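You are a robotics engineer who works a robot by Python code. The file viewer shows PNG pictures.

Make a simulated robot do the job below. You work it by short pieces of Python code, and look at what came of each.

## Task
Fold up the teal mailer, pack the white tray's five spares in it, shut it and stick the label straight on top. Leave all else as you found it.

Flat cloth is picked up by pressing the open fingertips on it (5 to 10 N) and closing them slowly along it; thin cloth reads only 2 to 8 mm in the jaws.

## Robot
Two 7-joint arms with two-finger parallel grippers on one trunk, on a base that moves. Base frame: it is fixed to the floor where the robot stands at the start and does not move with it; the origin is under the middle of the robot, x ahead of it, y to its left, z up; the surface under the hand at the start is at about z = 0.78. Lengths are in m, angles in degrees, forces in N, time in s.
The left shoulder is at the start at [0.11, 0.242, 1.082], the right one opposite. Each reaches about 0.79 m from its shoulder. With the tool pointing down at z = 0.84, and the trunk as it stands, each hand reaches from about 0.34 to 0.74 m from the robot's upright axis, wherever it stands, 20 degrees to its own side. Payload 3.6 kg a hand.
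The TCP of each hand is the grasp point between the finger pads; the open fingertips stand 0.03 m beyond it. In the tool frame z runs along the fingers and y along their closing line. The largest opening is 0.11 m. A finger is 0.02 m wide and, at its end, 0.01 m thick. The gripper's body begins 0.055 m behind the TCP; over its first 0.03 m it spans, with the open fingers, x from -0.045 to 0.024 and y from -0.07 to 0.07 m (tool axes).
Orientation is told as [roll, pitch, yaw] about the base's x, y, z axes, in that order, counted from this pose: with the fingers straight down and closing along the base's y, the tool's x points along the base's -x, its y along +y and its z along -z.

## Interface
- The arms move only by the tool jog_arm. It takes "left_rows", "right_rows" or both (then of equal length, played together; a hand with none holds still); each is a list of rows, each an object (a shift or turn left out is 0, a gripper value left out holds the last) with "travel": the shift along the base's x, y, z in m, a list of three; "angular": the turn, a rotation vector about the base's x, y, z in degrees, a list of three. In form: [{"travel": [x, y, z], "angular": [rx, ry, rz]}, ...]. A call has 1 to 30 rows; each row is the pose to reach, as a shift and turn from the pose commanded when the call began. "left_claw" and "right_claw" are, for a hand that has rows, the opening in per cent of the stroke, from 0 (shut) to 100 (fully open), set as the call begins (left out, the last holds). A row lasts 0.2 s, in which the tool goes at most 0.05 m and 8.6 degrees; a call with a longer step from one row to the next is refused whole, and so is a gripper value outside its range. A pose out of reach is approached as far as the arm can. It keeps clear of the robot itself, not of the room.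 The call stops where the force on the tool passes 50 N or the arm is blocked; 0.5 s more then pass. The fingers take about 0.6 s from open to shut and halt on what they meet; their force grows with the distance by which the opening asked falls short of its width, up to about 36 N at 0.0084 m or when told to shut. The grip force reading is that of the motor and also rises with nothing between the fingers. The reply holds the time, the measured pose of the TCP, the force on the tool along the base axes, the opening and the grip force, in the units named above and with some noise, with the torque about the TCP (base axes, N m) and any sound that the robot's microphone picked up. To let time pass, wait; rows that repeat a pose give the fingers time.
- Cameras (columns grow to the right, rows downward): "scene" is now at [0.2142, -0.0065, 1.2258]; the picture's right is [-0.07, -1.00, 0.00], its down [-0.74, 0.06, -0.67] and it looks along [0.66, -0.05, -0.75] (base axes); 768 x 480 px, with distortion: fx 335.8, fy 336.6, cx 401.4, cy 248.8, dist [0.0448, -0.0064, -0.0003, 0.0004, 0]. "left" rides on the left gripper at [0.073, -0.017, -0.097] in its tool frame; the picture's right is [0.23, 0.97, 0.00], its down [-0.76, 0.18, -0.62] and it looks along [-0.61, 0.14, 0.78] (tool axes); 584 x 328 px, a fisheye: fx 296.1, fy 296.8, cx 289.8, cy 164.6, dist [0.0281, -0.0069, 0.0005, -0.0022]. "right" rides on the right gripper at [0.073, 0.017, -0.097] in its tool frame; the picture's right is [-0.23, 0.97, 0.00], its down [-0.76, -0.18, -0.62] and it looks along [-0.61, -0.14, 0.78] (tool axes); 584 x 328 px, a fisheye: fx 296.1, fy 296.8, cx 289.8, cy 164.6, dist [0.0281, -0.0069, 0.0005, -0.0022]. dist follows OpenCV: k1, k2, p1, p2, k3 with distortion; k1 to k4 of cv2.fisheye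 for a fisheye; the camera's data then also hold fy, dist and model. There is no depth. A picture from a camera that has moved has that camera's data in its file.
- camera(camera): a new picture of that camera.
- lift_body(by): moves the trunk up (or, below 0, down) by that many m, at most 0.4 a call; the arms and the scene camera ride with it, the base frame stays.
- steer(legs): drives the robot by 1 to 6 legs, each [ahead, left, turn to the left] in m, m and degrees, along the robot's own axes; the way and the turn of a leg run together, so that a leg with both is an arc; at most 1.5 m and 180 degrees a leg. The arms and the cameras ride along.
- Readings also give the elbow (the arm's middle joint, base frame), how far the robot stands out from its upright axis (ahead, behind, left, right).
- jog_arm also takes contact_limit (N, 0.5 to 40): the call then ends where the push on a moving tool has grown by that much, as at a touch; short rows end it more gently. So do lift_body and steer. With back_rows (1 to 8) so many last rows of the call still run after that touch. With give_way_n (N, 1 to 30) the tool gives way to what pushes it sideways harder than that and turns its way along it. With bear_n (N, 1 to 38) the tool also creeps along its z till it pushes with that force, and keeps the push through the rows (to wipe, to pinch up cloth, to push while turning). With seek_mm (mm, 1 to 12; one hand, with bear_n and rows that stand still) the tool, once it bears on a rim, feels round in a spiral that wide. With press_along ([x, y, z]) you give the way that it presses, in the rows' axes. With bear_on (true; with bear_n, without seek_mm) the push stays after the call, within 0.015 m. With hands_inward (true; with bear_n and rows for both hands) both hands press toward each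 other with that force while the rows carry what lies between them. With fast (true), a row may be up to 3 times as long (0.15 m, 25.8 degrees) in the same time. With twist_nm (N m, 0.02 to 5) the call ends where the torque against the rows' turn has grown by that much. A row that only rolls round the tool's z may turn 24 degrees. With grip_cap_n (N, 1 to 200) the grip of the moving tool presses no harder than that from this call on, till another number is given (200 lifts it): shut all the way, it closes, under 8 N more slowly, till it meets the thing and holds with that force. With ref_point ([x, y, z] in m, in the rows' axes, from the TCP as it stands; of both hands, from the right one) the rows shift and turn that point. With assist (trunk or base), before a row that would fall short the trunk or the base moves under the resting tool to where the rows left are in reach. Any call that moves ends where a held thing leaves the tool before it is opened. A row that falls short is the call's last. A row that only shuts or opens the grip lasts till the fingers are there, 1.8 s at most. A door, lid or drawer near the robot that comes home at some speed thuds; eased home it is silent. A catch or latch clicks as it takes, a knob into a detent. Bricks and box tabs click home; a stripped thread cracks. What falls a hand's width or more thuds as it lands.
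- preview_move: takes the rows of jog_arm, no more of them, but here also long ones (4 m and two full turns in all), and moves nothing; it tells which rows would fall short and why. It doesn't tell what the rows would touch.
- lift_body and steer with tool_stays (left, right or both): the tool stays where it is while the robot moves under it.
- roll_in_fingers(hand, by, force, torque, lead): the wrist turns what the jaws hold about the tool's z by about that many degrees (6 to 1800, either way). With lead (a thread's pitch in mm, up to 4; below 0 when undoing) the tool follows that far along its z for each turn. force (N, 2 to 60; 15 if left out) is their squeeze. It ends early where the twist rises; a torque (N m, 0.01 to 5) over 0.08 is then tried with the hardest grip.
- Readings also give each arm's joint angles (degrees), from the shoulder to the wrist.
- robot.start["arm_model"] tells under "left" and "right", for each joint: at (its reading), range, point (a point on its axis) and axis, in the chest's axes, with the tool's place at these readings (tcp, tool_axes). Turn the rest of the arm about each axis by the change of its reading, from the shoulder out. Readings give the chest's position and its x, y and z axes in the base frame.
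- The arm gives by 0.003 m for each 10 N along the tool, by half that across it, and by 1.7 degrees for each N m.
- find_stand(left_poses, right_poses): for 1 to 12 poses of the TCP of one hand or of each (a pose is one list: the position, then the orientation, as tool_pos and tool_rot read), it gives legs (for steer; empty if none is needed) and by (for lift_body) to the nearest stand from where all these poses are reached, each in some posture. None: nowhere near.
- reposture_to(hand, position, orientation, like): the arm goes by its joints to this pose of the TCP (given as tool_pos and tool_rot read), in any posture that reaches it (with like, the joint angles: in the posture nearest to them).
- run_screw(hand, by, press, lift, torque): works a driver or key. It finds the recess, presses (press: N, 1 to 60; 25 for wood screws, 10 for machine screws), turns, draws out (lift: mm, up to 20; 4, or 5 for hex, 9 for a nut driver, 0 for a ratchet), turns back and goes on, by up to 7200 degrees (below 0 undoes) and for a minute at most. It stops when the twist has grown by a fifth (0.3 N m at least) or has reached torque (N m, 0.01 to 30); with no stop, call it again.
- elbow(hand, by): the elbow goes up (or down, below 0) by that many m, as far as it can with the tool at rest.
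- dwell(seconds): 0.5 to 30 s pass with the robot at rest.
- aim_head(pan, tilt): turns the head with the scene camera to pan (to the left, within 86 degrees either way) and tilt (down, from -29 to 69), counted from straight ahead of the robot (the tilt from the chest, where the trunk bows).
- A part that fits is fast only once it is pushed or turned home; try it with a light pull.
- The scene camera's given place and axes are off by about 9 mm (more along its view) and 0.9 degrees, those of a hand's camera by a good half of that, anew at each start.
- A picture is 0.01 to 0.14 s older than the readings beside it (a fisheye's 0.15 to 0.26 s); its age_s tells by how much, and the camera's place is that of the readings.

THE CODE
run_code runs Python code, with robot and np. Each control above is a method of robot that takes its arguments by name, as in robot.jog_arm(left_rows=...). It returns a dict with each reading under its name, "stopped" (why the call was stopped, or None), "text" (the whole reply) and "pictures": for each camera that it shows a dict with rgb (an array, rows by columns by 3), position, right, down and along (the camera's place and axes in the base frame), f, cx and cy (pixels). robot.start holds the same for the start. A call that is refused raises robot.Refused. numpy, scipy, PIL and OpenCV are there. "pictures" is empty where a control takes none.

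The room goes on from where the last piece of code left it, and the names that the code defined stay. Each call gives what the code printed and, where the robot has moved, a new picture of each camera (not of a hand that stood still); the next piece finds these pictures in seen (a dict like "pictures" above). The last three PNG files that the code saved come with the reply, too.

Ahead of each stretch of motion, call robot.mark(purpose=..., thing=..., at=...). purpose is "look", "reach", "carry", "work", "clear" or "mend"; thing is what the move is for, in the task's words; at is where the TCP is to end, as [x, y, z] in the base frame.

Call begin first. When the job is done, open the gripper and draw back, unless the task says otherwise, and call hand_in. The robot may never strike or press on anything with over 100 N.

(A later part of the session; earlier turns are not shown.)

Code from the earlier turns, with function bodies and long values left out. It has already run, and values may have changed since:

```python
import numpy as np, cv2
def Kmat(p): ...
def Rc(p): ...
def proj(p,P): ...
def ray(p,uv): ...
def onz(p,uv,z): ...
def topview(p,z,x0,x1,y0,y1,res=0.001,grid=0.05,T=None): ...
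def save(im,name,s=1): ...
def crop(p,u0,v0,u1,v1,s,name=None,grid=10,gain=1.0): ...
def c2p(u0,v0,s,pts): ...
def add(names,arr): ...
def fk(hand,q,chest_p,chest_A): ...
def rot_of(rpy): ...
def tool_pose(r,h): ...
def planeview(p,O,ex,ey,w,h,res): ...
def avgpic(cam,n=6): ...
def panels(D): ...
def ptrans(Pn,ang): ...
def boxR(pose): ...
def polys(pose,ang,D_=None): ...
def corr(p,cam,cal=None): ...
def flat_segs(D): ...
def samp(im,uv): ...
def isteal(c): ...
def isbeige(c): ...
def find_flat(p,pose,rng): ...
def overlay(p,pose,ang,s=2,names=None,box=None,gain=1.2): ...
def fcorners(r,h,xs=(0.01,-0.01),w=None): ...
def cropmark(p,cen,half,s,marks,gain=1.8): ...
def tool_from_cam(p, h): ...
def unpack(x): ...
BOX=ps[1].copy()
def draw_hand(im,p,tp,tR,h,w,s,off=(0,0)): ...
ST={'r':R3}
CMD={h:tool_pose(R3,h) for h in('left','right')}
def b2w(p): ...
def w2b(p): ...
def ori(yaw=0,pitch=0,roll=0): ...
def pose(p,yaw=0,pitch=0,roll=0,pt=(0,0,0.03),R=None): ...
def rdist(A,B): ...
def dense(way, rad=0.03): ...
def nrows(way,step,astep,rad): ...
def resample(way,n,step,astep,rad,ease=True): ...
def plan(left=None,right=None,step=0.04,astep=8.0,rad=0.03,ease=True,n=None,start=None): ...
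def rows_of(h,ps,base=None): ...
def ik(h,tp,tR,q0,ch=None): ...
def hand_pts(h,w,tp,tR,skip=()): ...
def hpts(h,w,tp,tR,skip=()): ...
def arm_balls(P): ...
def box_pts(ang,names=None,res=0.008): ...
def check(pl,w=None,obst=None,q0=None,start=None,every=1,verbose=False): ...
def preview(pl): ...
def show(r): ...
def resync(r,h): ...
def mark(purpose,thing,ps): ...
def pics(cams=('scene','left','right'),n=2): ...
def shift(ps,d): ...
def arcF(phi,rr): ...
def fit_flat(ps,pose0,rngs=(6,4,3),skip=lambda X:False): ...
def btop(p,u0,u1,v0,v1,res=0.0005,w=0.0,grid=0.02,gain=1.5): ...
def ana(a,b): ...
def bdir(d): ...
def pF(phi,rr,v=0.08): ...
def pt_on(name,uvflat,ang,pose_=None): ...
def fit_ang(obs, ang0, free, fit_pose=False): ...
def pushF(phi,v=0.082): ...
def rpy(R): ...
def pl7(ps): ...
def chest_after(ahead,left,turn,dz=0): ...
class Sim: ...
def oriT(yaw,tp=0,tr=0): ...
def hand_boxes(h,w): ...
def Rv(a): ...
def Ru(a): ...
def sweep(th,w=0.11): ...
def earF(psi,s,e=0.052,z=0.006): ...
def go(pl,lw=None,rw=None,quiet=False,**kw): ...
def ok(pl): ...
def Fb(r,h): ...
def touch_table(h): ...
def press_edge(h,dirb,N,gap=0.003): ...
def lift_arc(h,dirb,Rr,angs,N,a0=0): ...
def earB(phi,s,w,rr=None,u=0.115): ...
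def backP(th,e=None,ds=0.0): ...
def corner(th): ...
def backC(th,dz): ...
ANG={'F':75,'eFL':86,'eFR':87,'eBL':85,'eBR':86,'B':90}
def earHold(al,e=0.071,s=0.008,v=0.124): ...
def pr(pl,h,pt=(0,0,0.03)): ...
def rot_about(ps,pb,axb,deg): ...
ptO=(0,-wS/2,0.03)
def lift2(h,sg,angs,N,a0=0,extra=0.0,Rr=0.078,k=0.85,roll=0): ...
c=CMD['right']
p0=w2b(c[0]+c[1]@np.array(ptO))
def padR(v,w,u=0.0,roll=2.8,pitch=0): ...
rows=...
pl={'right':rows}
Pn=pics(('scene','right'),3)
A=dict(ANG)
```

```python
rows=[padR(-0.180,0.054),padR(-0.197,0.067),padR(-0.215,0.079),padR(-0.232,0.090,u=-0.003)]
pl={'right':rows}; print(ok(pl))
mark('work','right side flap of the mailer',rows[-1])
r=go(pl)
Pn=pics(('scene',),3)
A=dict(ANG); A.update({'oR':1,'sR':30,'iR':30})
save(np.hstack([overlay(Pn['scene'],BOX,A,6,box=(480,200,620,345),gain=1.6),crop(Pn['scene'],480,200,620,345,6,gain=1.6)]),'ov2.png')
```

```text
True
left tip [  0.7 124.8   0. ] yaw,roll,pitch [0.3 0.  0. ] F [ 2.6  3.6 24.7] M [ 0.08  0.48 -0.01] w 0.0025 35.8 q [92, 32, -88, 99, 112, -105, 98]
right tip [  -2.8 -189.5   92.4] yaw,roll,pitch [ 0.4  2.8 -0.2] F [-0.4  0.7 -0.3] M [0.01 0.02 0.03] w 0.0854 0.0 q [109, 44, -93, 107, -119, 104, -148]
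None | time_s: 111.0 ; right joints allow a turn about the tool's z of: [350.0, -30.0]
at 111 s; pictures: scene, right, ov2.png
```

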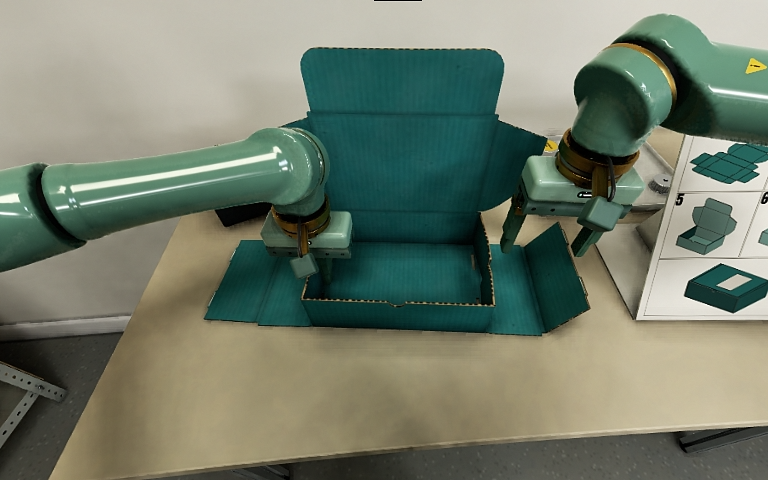

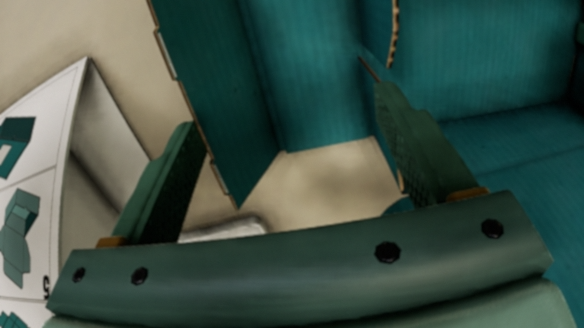

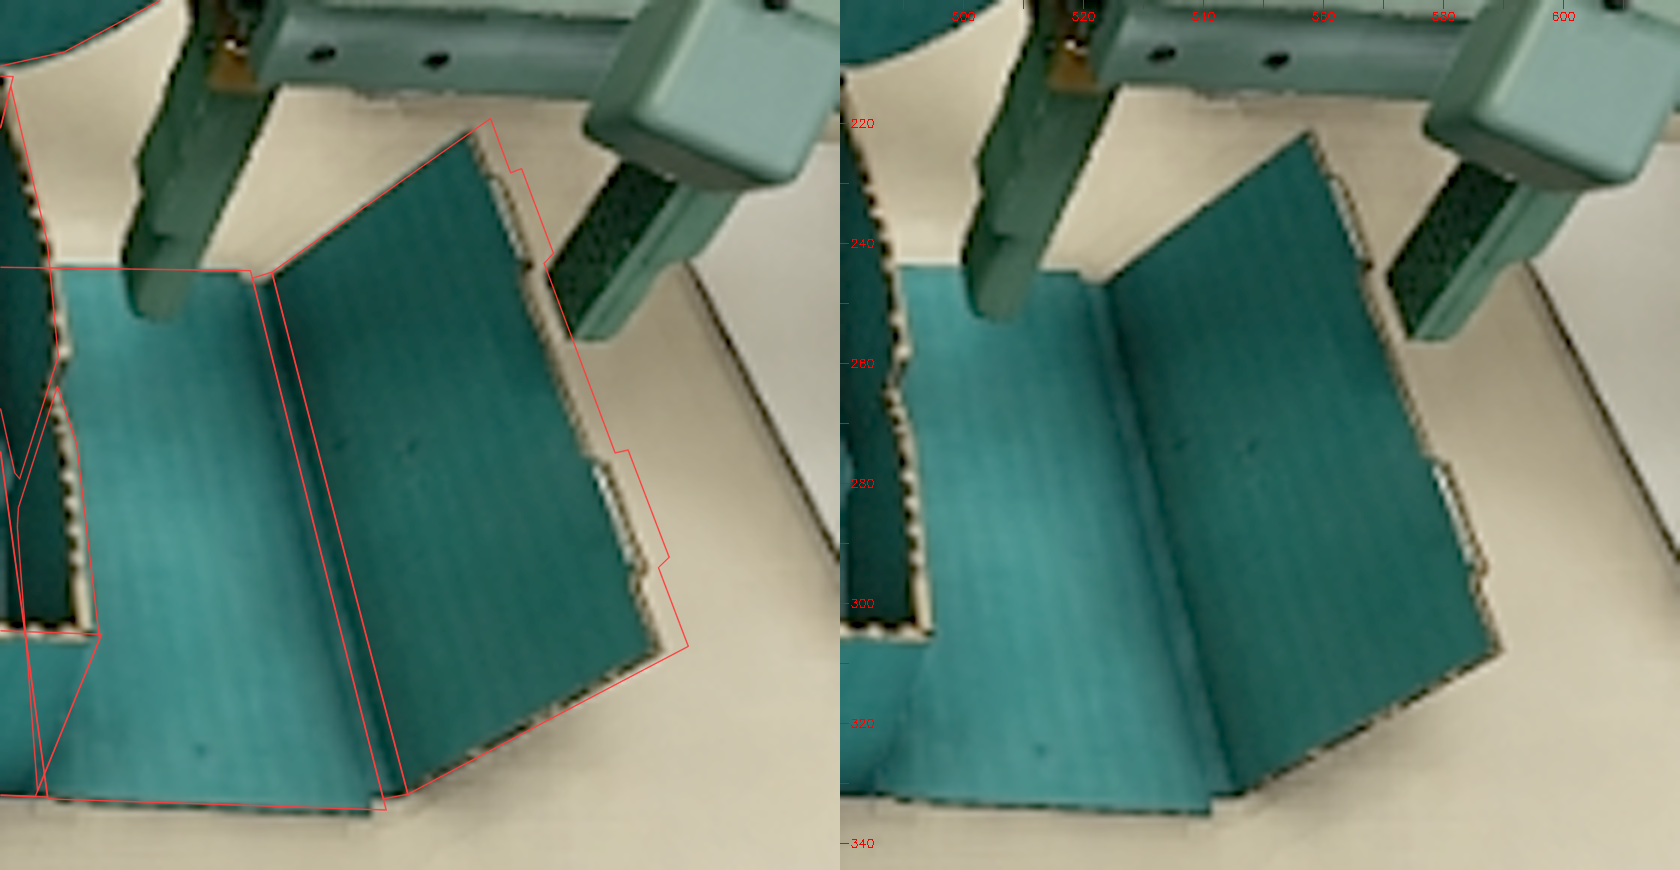

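```python
ANG.update({'oR':0,'sR':32,'iR':32})
def padS(h,x,w,g,rho=2.0,u=0.0,pitch=0):
    # outer pad tip at x inward of the side's base crease, height w; opening g; rho: roll with inner finger higher
    sg=1 if h=='right' else -1
    return pose((u,sg*(-0.126+x),w),0,pitch,sg*rho,pt=(0,-sg*g/2,0.03))
h='right'
S0=padS(h,-0.086,0.003,0.11)
way=[padS(h,-0.126,0.088,0.11),padS(h,-0.124,0.066,0.11),padS(h,-0.101,0.060,0.11),padS(h,-0.088,0.03,0.11),S0]
pl=plan(right=way,step=0.03,rad=0.008); print(ok(pl)); pr(pl,'right',(0,-0.055,0.03))
q=check(pl,w={'right':0.11},obst=box_pts(ANG,['F','B','lid','T','wR','eFR','eBR']),verbose=True)
test={'right':[padS(h,-0.042,0.066,0.11),padS(h,-0.03,0.064,0.11,10),padS(h,-0.02,0.064,0.11,20),padS(h,-0.01,0.066,0.11,32),padS(h,-0.004,0.068,0.11,42)]}
q=check(test,w={'right':0.11},obst=box_pts(ANG,['F','B','lid','T','wR','eFR','eBR']),verbose=True,q0=q)
test={'right':[padS(h,-0.004,0.068,0.04,42),padS(h,-0.004,0.06,0.04,20),padS(h,-0.017,0.01,0.04,0)]}
q=check(test,w={'right':0.04},obst=box_pts(ANG,['F','B','lid','T','wR']),verbose=True,q0=q)
```

```text
True
[   0.  -251.2   79.7] [-0.  2. -0.]
[   0.  -233.    61.5] [-0.  2. -0.]
[   0.  -217.3   37.7] [-0.  2. -0.]
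[   0.  -212.9   14.7] [-0.  2. -0.]
[   0. -212.    3.] [-0.  2. -0.]
0 {'l_ik': -0.0, 'r_ik': -0.0, 'board': 0.068, 'r_obst': 0.036, 'r_fing': 0.021, 'r_low': 0.167, 'hands': 0.191}
1 {'l_ik': -0.0, 'r_ik': -0.0, 'board': 0.085, 'r_obst': 0.036, 'r_fing': 0.006, 'r_low': 0.149, 'hands': 0.173}
2 {'l_ik': -0.0, 'r_ik': -0.0, 'board': 0.099, 'r_obst': 0.036, 'r_fing': 0.019, 'r_low': 0.125, 'hands': 0.158}
3 {'l_ik': -0.0, 'r_ik': -0.0, 'board': 0.092, 'r_obst': 0.03, 'r_fing': 0.023, 'r_low': 0.102, 'hands': 0.154}
4 {'l_ik': -0.0, 'r_ik': -0.0, 'board': 0.088, 'r_obst': 0.021, 'r_fing': 0.023, 'r_low': 0.09, 'hands': 0.153}
5 rows {'l_ik': (-0.0, 4), 'r_ik': (-0.0, 4), 'board': (0.068, 0), 'r_obst': (0.021, 4), 'r_fing': (0.006, 1), 'r_low': (0.09, 4), 'hands': (0.153, 4)} {'right': [98, 37, -96, 103, -125, 96, -141]}
0 {'l_ik': -0.0, 'r_ik': -0.0, 'board': 0.115, 'r_obst': 0.028, 'r_fing': 0.04, 'r_low': 0.153, 'hands': 0.108}
1 {'l_ik': -0.0, 'r_ik': -0.0, 'board': 0.11, 'r_obst': 0.033, 'r_fing': 0.028, 'r_low': 0.15, 'hands': 0.101}
2 {'l_ik': -0.0, 'r_ik': -0.0, 'board': 0.104, 'r_obst': 0.036, 'r_fing': 0.018, 'r_low': 0.145, 'hands': 0.098}
3 {'l_ik': -0.0, 'r_ik': -0.0, 'board': 0.093, 'r_obst': 0.036, 'r_fing': 0.009, 'r_low': 0.139, 'hands': 0.099}
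4 {'l_ik': -0.0, 'r_ik': -0.0, 'board': 0.077, 'r_obst': 0.036, 'r_fing': 0.007, 'r_low': 0.131, 'hands': 0.108}
5 rows {'l_ik': (-0.0, 4), 'r_ik': (-0.0, 4), 'board': (0.077, 4), 'r_obst': (0.028, 0), 'r_fing': (0.007, 4), 'r_low': (0.131, 4), 'hands': (0.098, 2)} {'right': [83, 47, -69, 107, -100, 75, -147]}
0 {'l_ik': -0.0, 'r_ik': -0.0, 'board': 0.051, 'r_obst': 0.036, 'r_fing': 0.072, 'r_low': 0.108, 'hands': 0.158}
1 {'l_ik': -0.0, 'r_ik': -0.0, 'board': 0.095, 'r_obst': 0.036, 'r_fing': 0.072, 'r_low': 0.129, 'hands': 0.148}
2 {'l_ik': -0.0, 'r_ik': -0.0, 'board': 0.095, 'r_obst': 0.027, 'r_fing': 0.072, 'r_low': 0.098, 'hands': 0.129}
3 rows {'l_ik': (-0.0, 2), 'r_ik': (-0.0, 2), 'board': (0.051, 0), 'r_obst': (0.027, 2), 'r_fing': (0.072, 0), 'r_low': (0.098, 2), 'hands': (0.129, 2)} {'right': [98, 31, -95, 100, -127, 100, -139]}
at 111 s; pictures: scene
```

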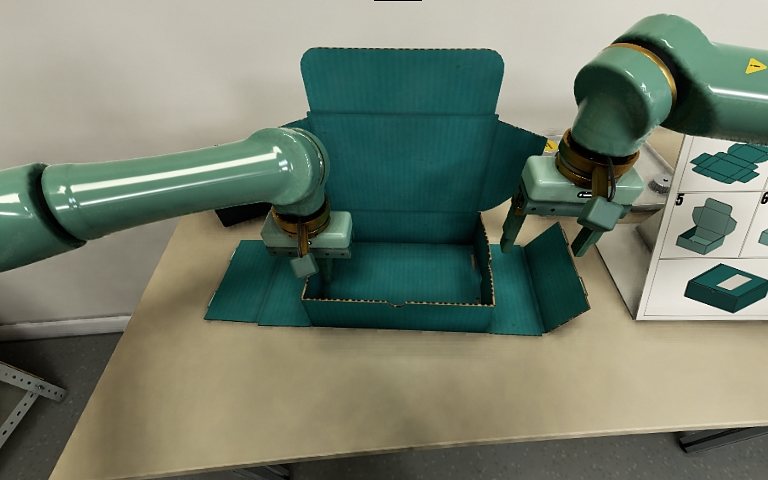

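```python
rows=[padS(h,x,w,0.11) for x,w in((-0.124,0.082),(-0.122,0.067),(-0.108,0.063),(-0.096,0.057),(-0.088,0.033),(-0.0865,0.012),(-0.0865,0.003))]
pl={'right':rows}; print(ok(pl))
mark('work','right side wall of the mailer',rows[-1])
r=go(pl,rw=0.11)
Pn=pics(('scene','right'),2)
A=dict(ANG); A.update({'oR':0,'sR':45,'iR':45})
save(np.hstack([overlay(Pn['scene'],BOX,A,6,box=(460,200,600,345),gain=1.6),crop(Pn['scene'],460,200,600,345,6,gain=1.6)]),'ov2.png')
```

```text
True
left tip [  2.9 125.2   0.7] yaw,roll,pitch [-0.   0.1  0.2] F [-0.6 -0.4  3.5] M [-0.11 -0.04 -0.16] w 0.0025 35.8 q [92, 32, -88, 99, 112, -105, 98]
right tip [   4.6 -168.3   66.8] yaw,roll,pitch [-0.  -2.7 -0.3] F [ 1.1  0.2 -0.4] M [-0.02  0.01 -0.03] w 0.1101 0.1 q [108, 36, -97, 104, -123, 105, -144]
stopped in row 6 (right hand): the force on the tool passed its limit at 57 N (the readings are from after the stop); the commanded pose is now the measured one | time_s: 112.5 ; right joints allow a turn about the tool's z of: [340.0, -30.0] ; stops so far: 1, the hardest at 57 N ; stopped in row 6 (right hand): the force on the tool passed its limit at 57 N (the readings are from after the stop); the commanded pose is now the measured one
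at 113 s; hardest force stop 57 N; pictures: scene, right, ov2.png
```

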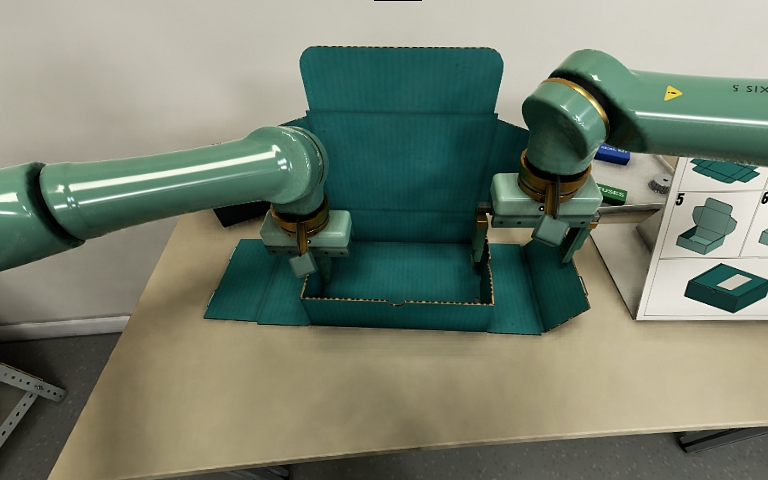

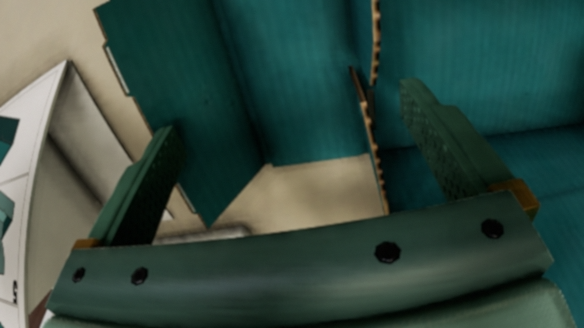

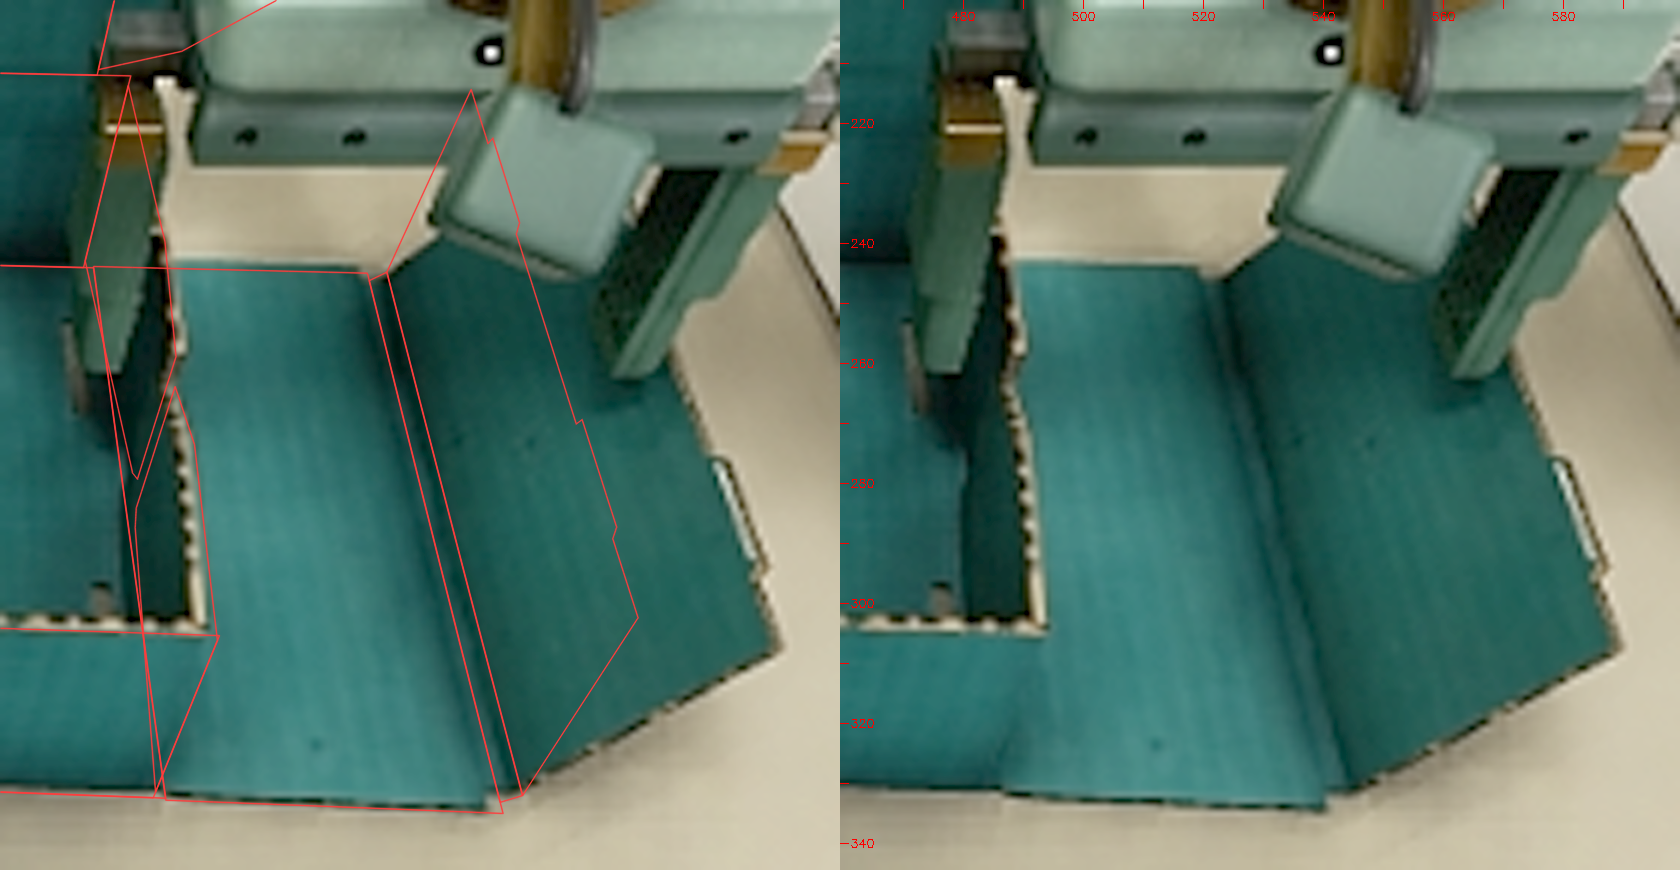

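```python
Pn=pics(('scene','right','left'),4)
save(crop(Pn['scene'],480,200,620,345,8,gain=1.6),'a.png')
save(crop(Pn['right'],60,0,440,260,4,gain=2.0),'b.png')
A=dict(ANG); save(overlay(Pn['scene'],BOX,A,3,box=(190,30,620,350),gain=1.4),'c.png')
```

```text
at 113 s; pictures: a.png, b.png, c.png
```

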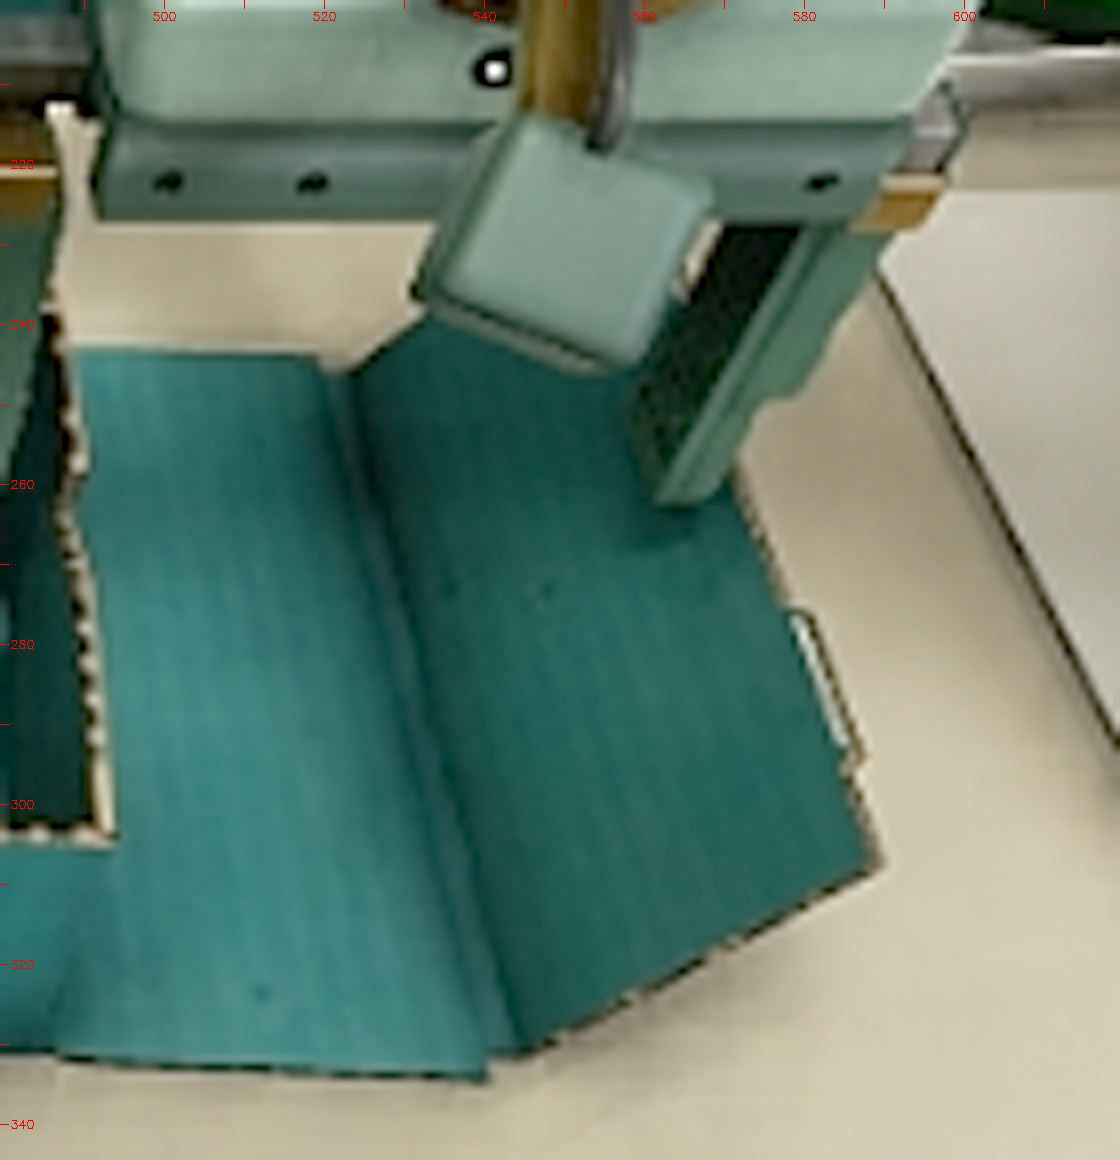

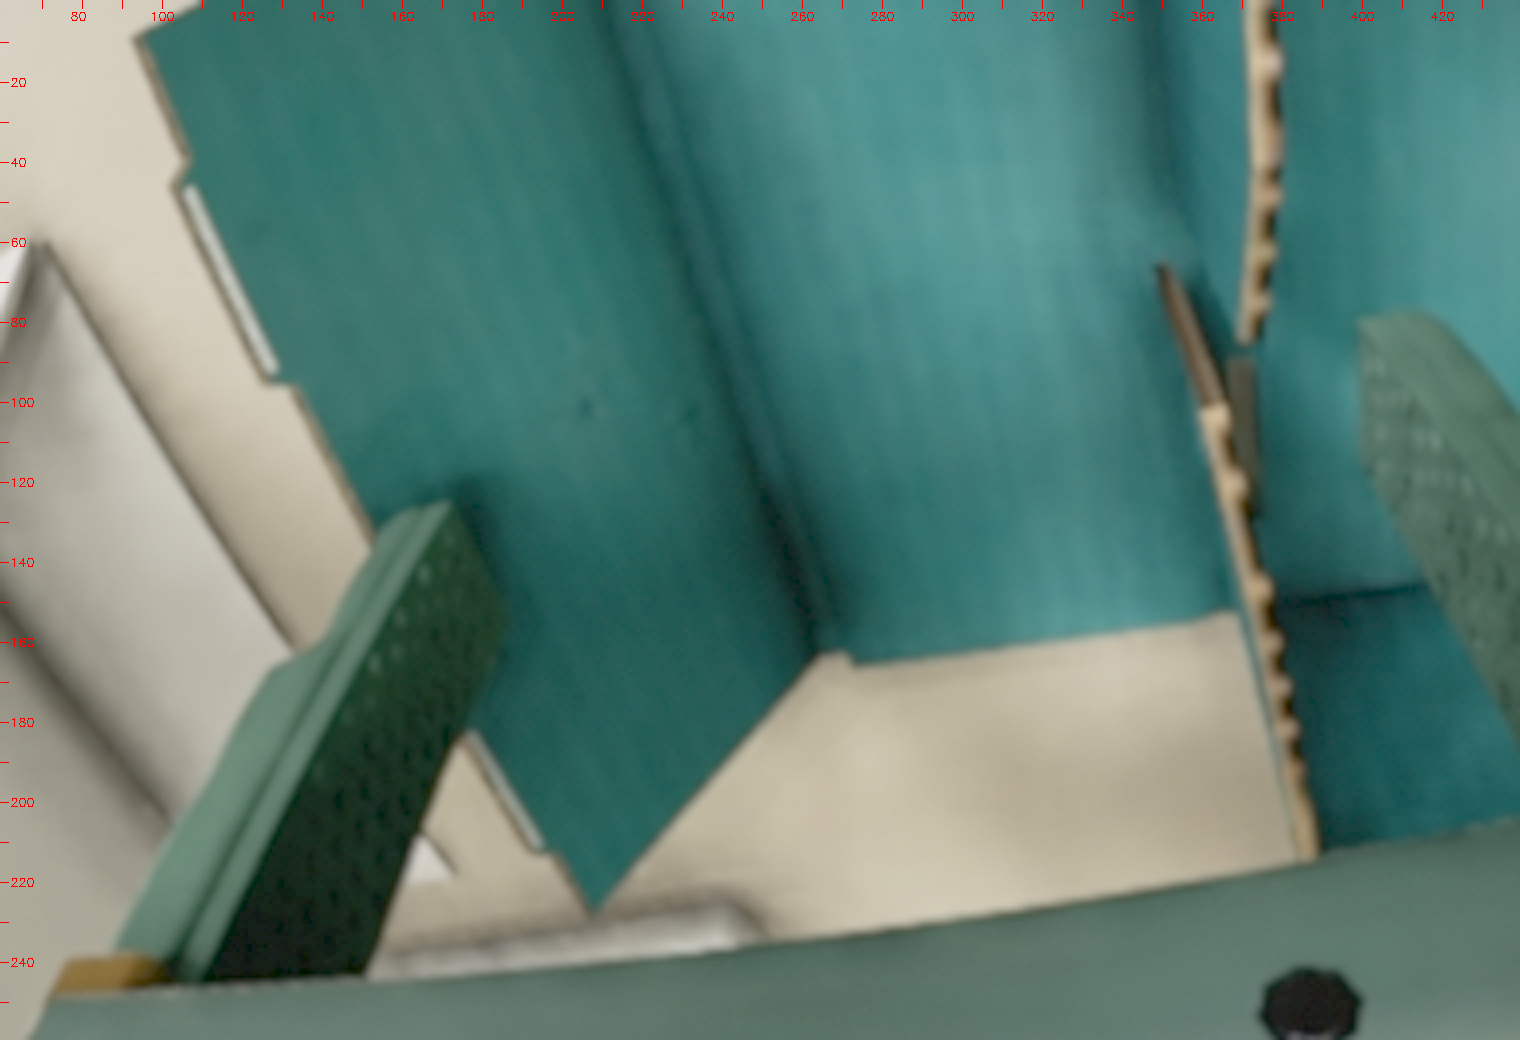

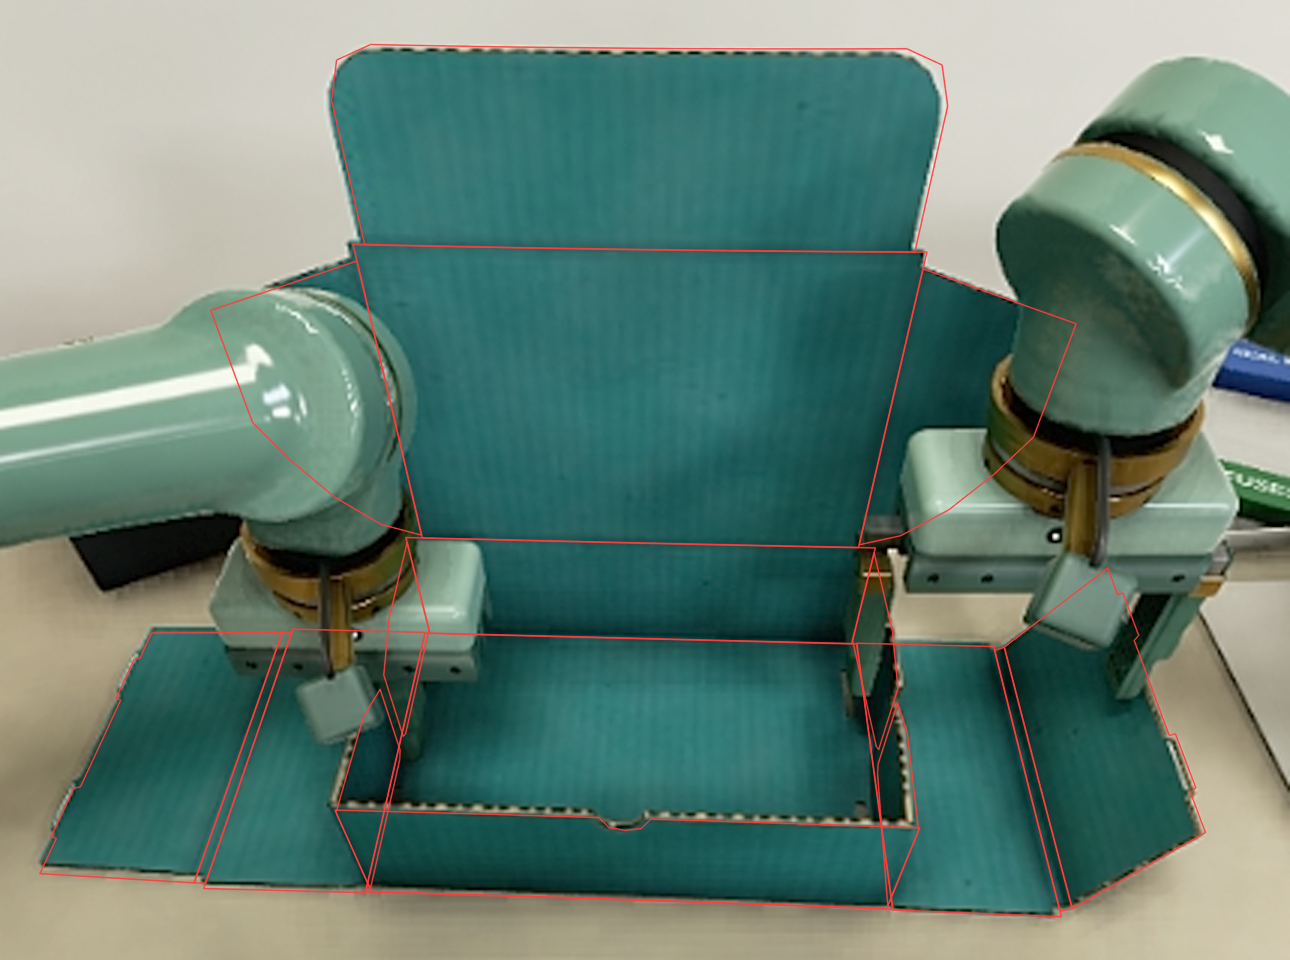

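```python
def tri(obs):
    A_=np.zeros((3,3));b=np.zeros(3)
    for p,uv in obs:
        d=np.array(ray(p,uv)).reshape(3); d/=np.linalg.norm(d); M=np.eye(3)-np.outer(d,d); A_+=M; b+=M@np.array(p['position'])
    X=np.linalg.solve(A_,b); return X,[np.round(proj(p,X)[0]-uv,1) for p,uv in obs]
```

```text
at 113 s; pictures: none, as the robot has not moved
```

```python
S,Rr=Pn['scene'],Pn['right']
for nm,a,b in(('front corner',(589.6,307.3),(93,9)),('tab a',(587.3,294.5),(102,46.5)),('tab b',(580.6,275.6),(126,95)),('outer back',(520,243.5),(272,166))):
    X,e=tri([(S,np.array(a)),(Rr,np.array(b))]); print(nm,(w2b(X)*1000).round(1),e)
print((w2b(onz(S,[(540.5,334.3),(520,243.5)],BOX[2]))*1000).round(1))
# finger tip check in both
tp,tR=tool_pose(ST['r'],'right'); X=tp+tR@np.array([0.01,-0.055,0.03]); print(w2b(X),proj(S,X),proj(Rr,X))
B2=fit_flat({'scene':S},BOX,(4,3),skip=lambda X: not((X[0]<-0.07 and 0.128<abs(X[1])<0.2 and X[0]>-0.0835) or (X[1]>0.128 and abs(X[0])<0.0835) or (-0.2<X[1]<-0.15 and 0.07<X[0]<0.0835)))
```

```text
front corner [ -73.8 -242.9   63.7] [array([-0.5,  0.2]), array([-1. ,  0.8])]
tab a [ -54.9 -246.1   64.2] [array([-0.2,  0.1]), array([-0.4,  0.3])]
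tab b [ -26.9 -244.7   66.3] [array([-0.5,  0.4]), array([-1.1,  1.2])]
outer back [  72.3 -196.4   16.3] [array([-0. , -0.1]), array([-0.1, -0.1])]
[[ -81.9 -200.3   -0. ]
 [  86.4 -203.3    0. ]]
[-0.00547475 -0.2232664   0.06931207] [[560.30830111 261.58852525]] [[173.69159705 125.04476994]]
[ 0.5106 -0.0691  0.7827 14.7512] d [2.3 2.4 0. ] -0.38 [9] 0.09
at 113 s; pictures: none, as the robot has not moved
```

```python
def set_box(du,dv,dyaw=0):
    global BOX
    BOX[:3]=b2w((du,dv,0)); BOX[3]+=dyaw
print(type(BOX)); set_box(0.0022,0.0006,-0.1); print(BOX)
resync(ST['r'],'left'); c=CMD['left']
mark('mend','hold the mailer by both left ears',c)
r=go({'left':[shift(c,(0,0,-0.004)),shift(c,(0,0,-0.006)),shift(c,(0,0,-0.006))]},bear_n=25,bear_on=True)
ANG.update({'sR':15,'iR':44})
rows=[padS(h,x,w,0.11,rho) for x,w,rho in((-0.102,0.078,1),(-0.122,0.079,5),(-0.130,0.068,9),(-0.128,0.050,11))]
pl={'right':rows}; print(ok(pl)); q=check(pl,obst=box_pts(ANG,['F','B','lid','T','wR','eFR','eBR','iR']),verbose=True)
mark('mend','right side wall of the mailer',rows[-1])
r=go(pl)
```

```text
<class 'numpy.ndarray'>
[ 0.51094788 -0.07086304  0.7826601  15.02822765]
left tip [  0.5 124.5   0.7] yaw,roll,pitch [0.1 0.1 0.2] F [-6.2  5.8 28.3] M [ 0.03  0.05 -0.04] w 0.0025 36.0 q [92, 32, -88, 98, 112, -105, 98]
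right tip [   0.2 -169.9   68.5] yaw,roll,pitch [-0.  -1.2 -0.7] F [-0.3  0.5 -1. ] M [-0.    0.03  0.04] w 0.1101 0.2 q [107, 38, -96, 104, -122, 104, -144]
None | time_s: 113.5 ; left joints allow a turn about the tool's z of: [280.0, -80.0] ; stops so far: 1, the hardest at 57 N
True
0 {'l_ik': -0.0, 'r_ik': -0.0, 'board': 0.092, 'r_obst': 0.036, 'r_fing': 0.016, 'r_low': 0.166, 'hands': 0.167}
1 {'l_ik': -0.0, 'r_ik': -0.0, 'board': 0.069, 'r_obst': 0.037, 'r_fing': 0.013, 'r_low': 0.166, 'hands': 0.189}
2 {'l_ik': -0.0, 'r_ik': -0.0, 'board': 0.055, 'r_obst': 0.037, 'r_fing': 0.009, 'r_low': 0.154, 'hands': 0.2}
3 {'l_ik': -0.0, 'r_ik': -0.0, 'board': 0.051, 'r_obst': 0.038, 'r_fing': 0.01, 'r_low': 0.135, 'hands': 0.2}
4 rows {'l_ik': (-0.0, 3), 'r_ik': (-0.0, 3), 'board': (0.051, 3), 'r_obst': (0.036, 0), 'r_fing': (0.009, 2), 'r_low': (0.135, 3), 'hands': (0.167, 0)} {'right': [101, 49, -90, 107, -115, 94, -150]}
left tip [  0.5 124.5   0.7] yaw,roll,pitch [0.1 0.1 0.2] F [-3.2  4.5 26.1] M [ 0.01  0.34 -0.05] w 0.0025 36.0 q [92, 32, -88, 98, 112, -105, 98]
right tip [-1.000e-01 -2.021e+02  6.010e+01] yaw,roll,pitch [-0.  10.7 -0.3] F [-0.7  0.5  0.6] M [-0.03  0.01  0.01] w 0.1101 0.1 q [101, 50, -90, 107, -116, 94, -150]
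None | time_s: 115.3 ; right joints allow a turn about the tool's z of: [350.0, -20.0] ; stops so far: 1, the hardest at 57 N
at 115 s; pictures: scene, right
```

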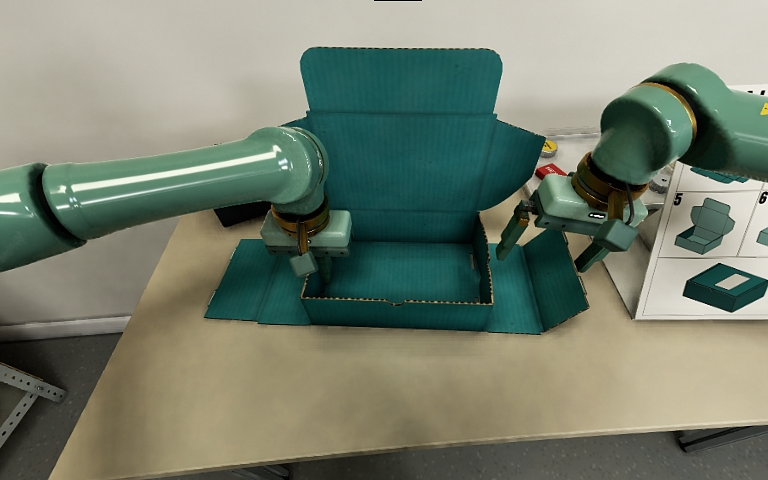

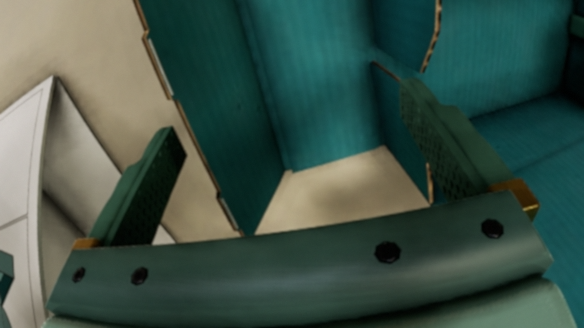

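```python
rows=[padS(h,x,w,0.11,rho) for x,w,rho in((-0.114,0.050,11),(-0.098,0.049,10),(-0.091,0.035,7),(-0.0875,0.016,3.5),(-0.0865,0.004,2))]
pl={'right':rows}; print(ok(pl)); q=check(pl,obst=box_pts(ANG,['F','B','lid','T','wR','eFR','eBR']))
mark('work','right side wall of the mailer',rows[-1])
r=go(pl)
Pn=pics(('scene','right'),2)
A=dict(ANG); A.update({'oR':0,'sR':25,'iR':60})
save(np.hstack([overlay(Pn['scene'],BOX,A,6,box=(460,200,600,345),gain=1.6),crop(Pn['scene'],460,200,600,345,6,gain=1.6)]),'ov2.png')
```

```text
True
5 rows {'l_ik': (-0.0, 4), 'r_ik': (-0.0, 4), 'board': (0.064, 0), 'r_obst': (0.022, 4), 'r_fing': (0.01, 0), 'r_low': (0.091, 4), 'hands': (0.153, 4)} {'right': [99, 37, -97, 102, -124, 95, -141]}
left tip [  0.5 124.5   0.7] yaw,roll,pitch [0.1 0.1 0.2] F [-3.4  4.3 24.5] M [ 0.08  0.28 -0.06] w 0.0025 35.7 q [92, 32, -88, 98, 112, -105, 98]
right tip [  -0.8 -156.8    5.8] yaw,roll,pitch [-0.1  2.2 -0.2] F [ 0.4 -0.2  0.9] M [ 0.   -0.03 -0.02] w 0.1101 0.0 q [99, 37, -97, 102, -124, 95, -141]
None | time_s: 116.8 ; right joints allow a turn about the tool's z of: [340.0, -40.0] ; stops so far: 1, the hardest at 57 N
at 117 s; pictures: scene, right, ov2.png
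```

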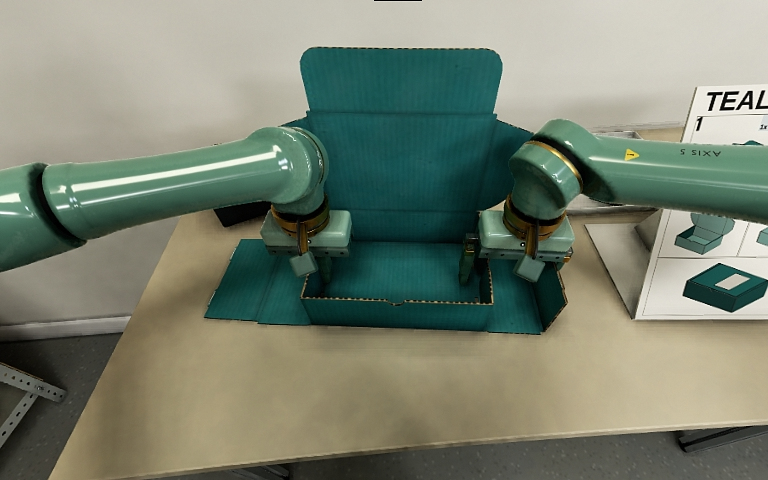

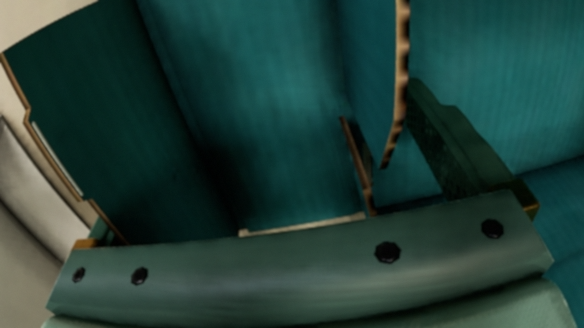

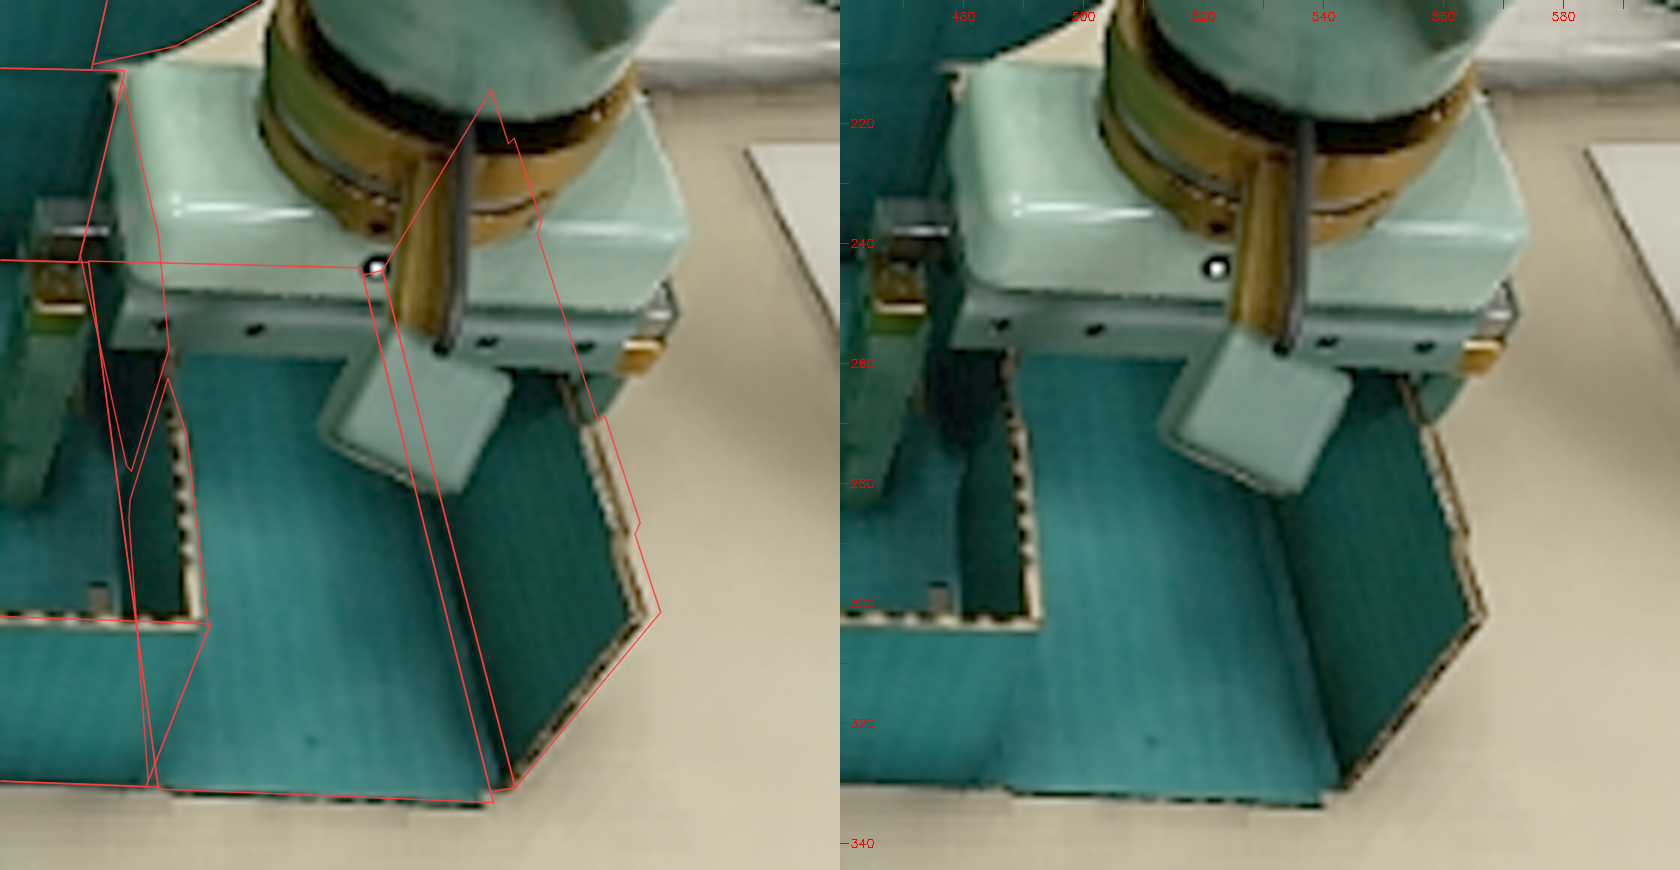

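```python
ptO=(0,-0.055,0.03)
c0=CMD[h]
r=go({h:[shift(c0,(0,0,-z)) for z in (0.003,0.0045,0.006,0.0075,0.009,0.0105)]},contact_limit=2.8,quiet=True)
r=press_edge(h,(0,1,0),9,gap=0.004)
tp,tR=tool_pose(r,h); print('pad',(w2b(tp+tR@np.array(ptO))*1000).round(1))
```

```text
left tip [  0.5 124.5   0.7] yaw,roll,pitch [0.1 0.1 0.2] F [-4.6  4.3 25.8] M [ 0.05  0.28 -0.01] w 0.0025 36.2 q [92, 32, -88, 98, 112, -105, 98]
right tip [   0.4 -158.4    0.4] yaw,roll,pitch [-0.2  2.3 -0.2] F [-0.1  0.2  0.3] M [ 0.01 -0.    0.02] w 0.1101 0.1 q [98, 37, -97, 102, -124, 94, -141]
stopped in row 4 (right hand): the force on the tool changed by as much as was asked; the commanded pose now lies on the row's line, as far along as the tool got | time_s: 118.1 ; right joints allow a turn about the tool's z of: [340.0, -40.0] ; stops so far: 1, the hardest at 57 N ; stopped in row 4 (right hand): the force on the tool changed by as much as was asked; the commanded pose now lies on the row's line, as far along as the tool got
left tip [  0.6 124.5   0.7] yaw,roll,pitch [0.1 0.1 0.2] F [-4.2  7.8 25.6] M [ 0.05  0.28 -0.06] w 0.0025 35.8 q [92, 32, -88, 98, 112, -105, 98]
right tip [   1.  -155.6   -1. ] yaw,roll,pitch [-0.3  1.8 -0.1] F [-0.7 -8.   0.9] M [-0.24 -0.05 -0.02] w 0.1101 0.2 q [99, 36, -97, 101, -124, 94, -140]
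None | time_s: 119.0 ; right joints allow a turn about the tool's z of: [330.0, -40.0] ; stops so far: 1, the hardest at 57 N
pad [   0.6 -210.6   -2.8]
at 119 s; pictures: scene, right
```

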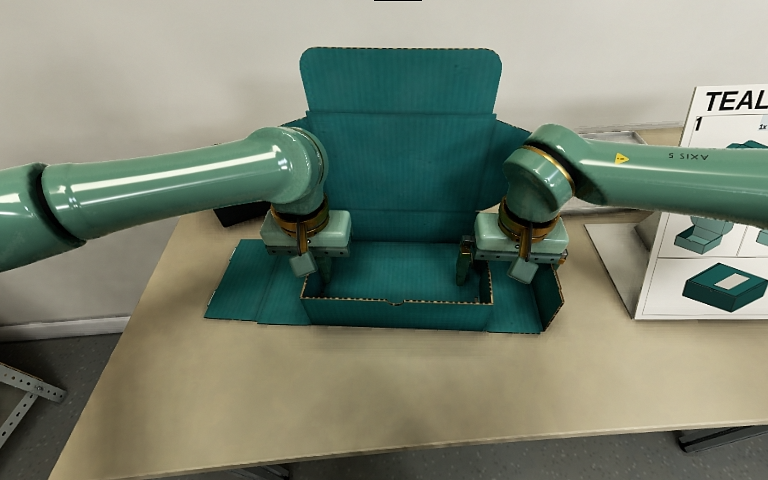

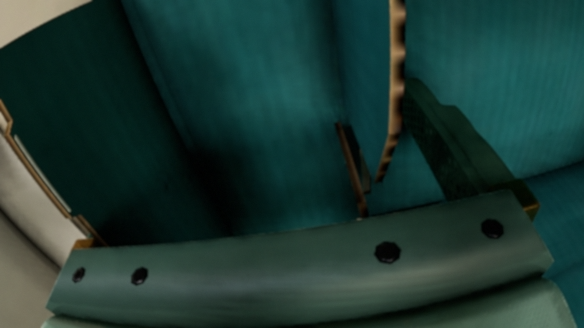

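```python
r=lift2('right',1,[2,5,9,14,19,24,29],10,0,0.0022,Rr=0.083)
if -Fb(r,h)[1]>4: r=lift2('right',1,[33,38,44,50,56],9,28.5,0.0010,Rr=0.083,k=0.85)
```

```text
left tip [  1.3 121.8   0.9] yaw,roll,pitch [ 0.1 -0.2 -0.4] F [-2.6  2.9 25.6] M [-0.01 -0.03 -0.04] w 0.0028 35.9 q [92, 32, -88, 98, 112, -105, 98]
right tip [   2.3 -144.5   38. ] yaw,roll,pitch [-0.2  1.8 -0. ] F [-0.1 -7.8  0.1] M [-0.23  0.08 -0.03] w 0.1101 0.2 q [103, 35, -96, 102, -122, 98, -141]
None | time_s: 120.9 ; right joints allow a turn about the tool's z of: [340.0, -30.0] ; stops so far: 1, the hardest at 57 N
pad [   2.1 -199.4   36.2]
left tip [  1.3 121.8   0.8] yaw,roll,pitch [ 0.1  0.  -0.5] F [-1.8  1.5 24.1] M [ 0.06 -0.02 -0.08] w 0.0027 35.8 q [92, 32, -88, 98, 112, -105, 98]
right tip [   2.4 -115.7   68.5] yaw,roll,pitch [-0.1  1.9 -0.1] F [-0.4 -2.9  1.9] M [-0.2  -0.03  0.01] w 0.1101 0.0 q [106, 30, -95, 100, -120, 102, -140]
None | time_s: 122.5 ; right joints allow a turn about the tool's z of: [340.0, -30.0] ; stops so far: 1, the hardest at 57 N
pad [   2.3 -170.6   66.6]
at 123 s; pictures: scene, right
```

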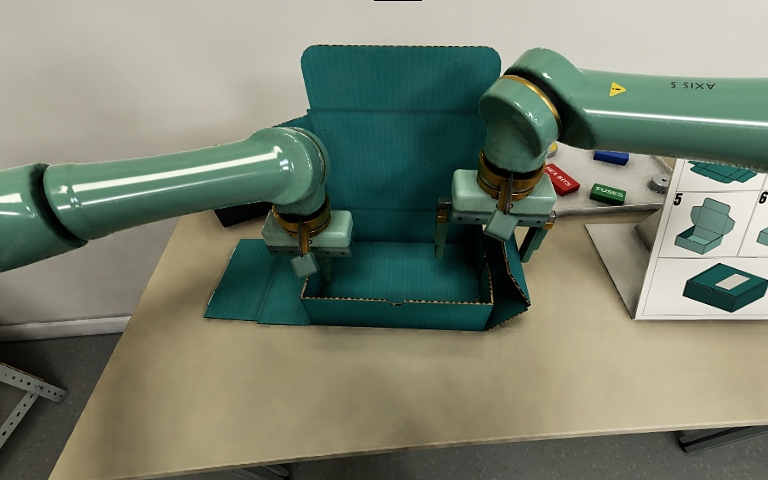

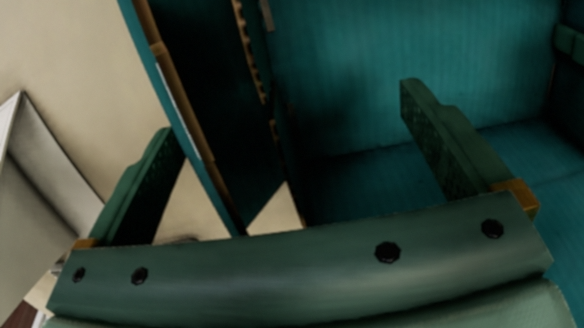

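```python
Pn=pics(('scene','right','left'),3)
A=dict(ANG); A.update({'oR':57,'sR':15,'iR':46})
save(np.hstack([overlay(Pn['scene'],BOX,A,7,box=(450,200,570,345),gain=1.7),crop(Pn['scene'],450,200,570,345,7,gain=1.7)]),'a.png')
save(overlay(Pn['right'],BOX,A,2,gain=2.0),'b.png')
save(overlay(Pn['scene'],BOX,A,3,box=(190,30,620,350),gain=1.4),'c.png')
```

```text
at 123 s; pictures: a.png, b.png, c.png
```

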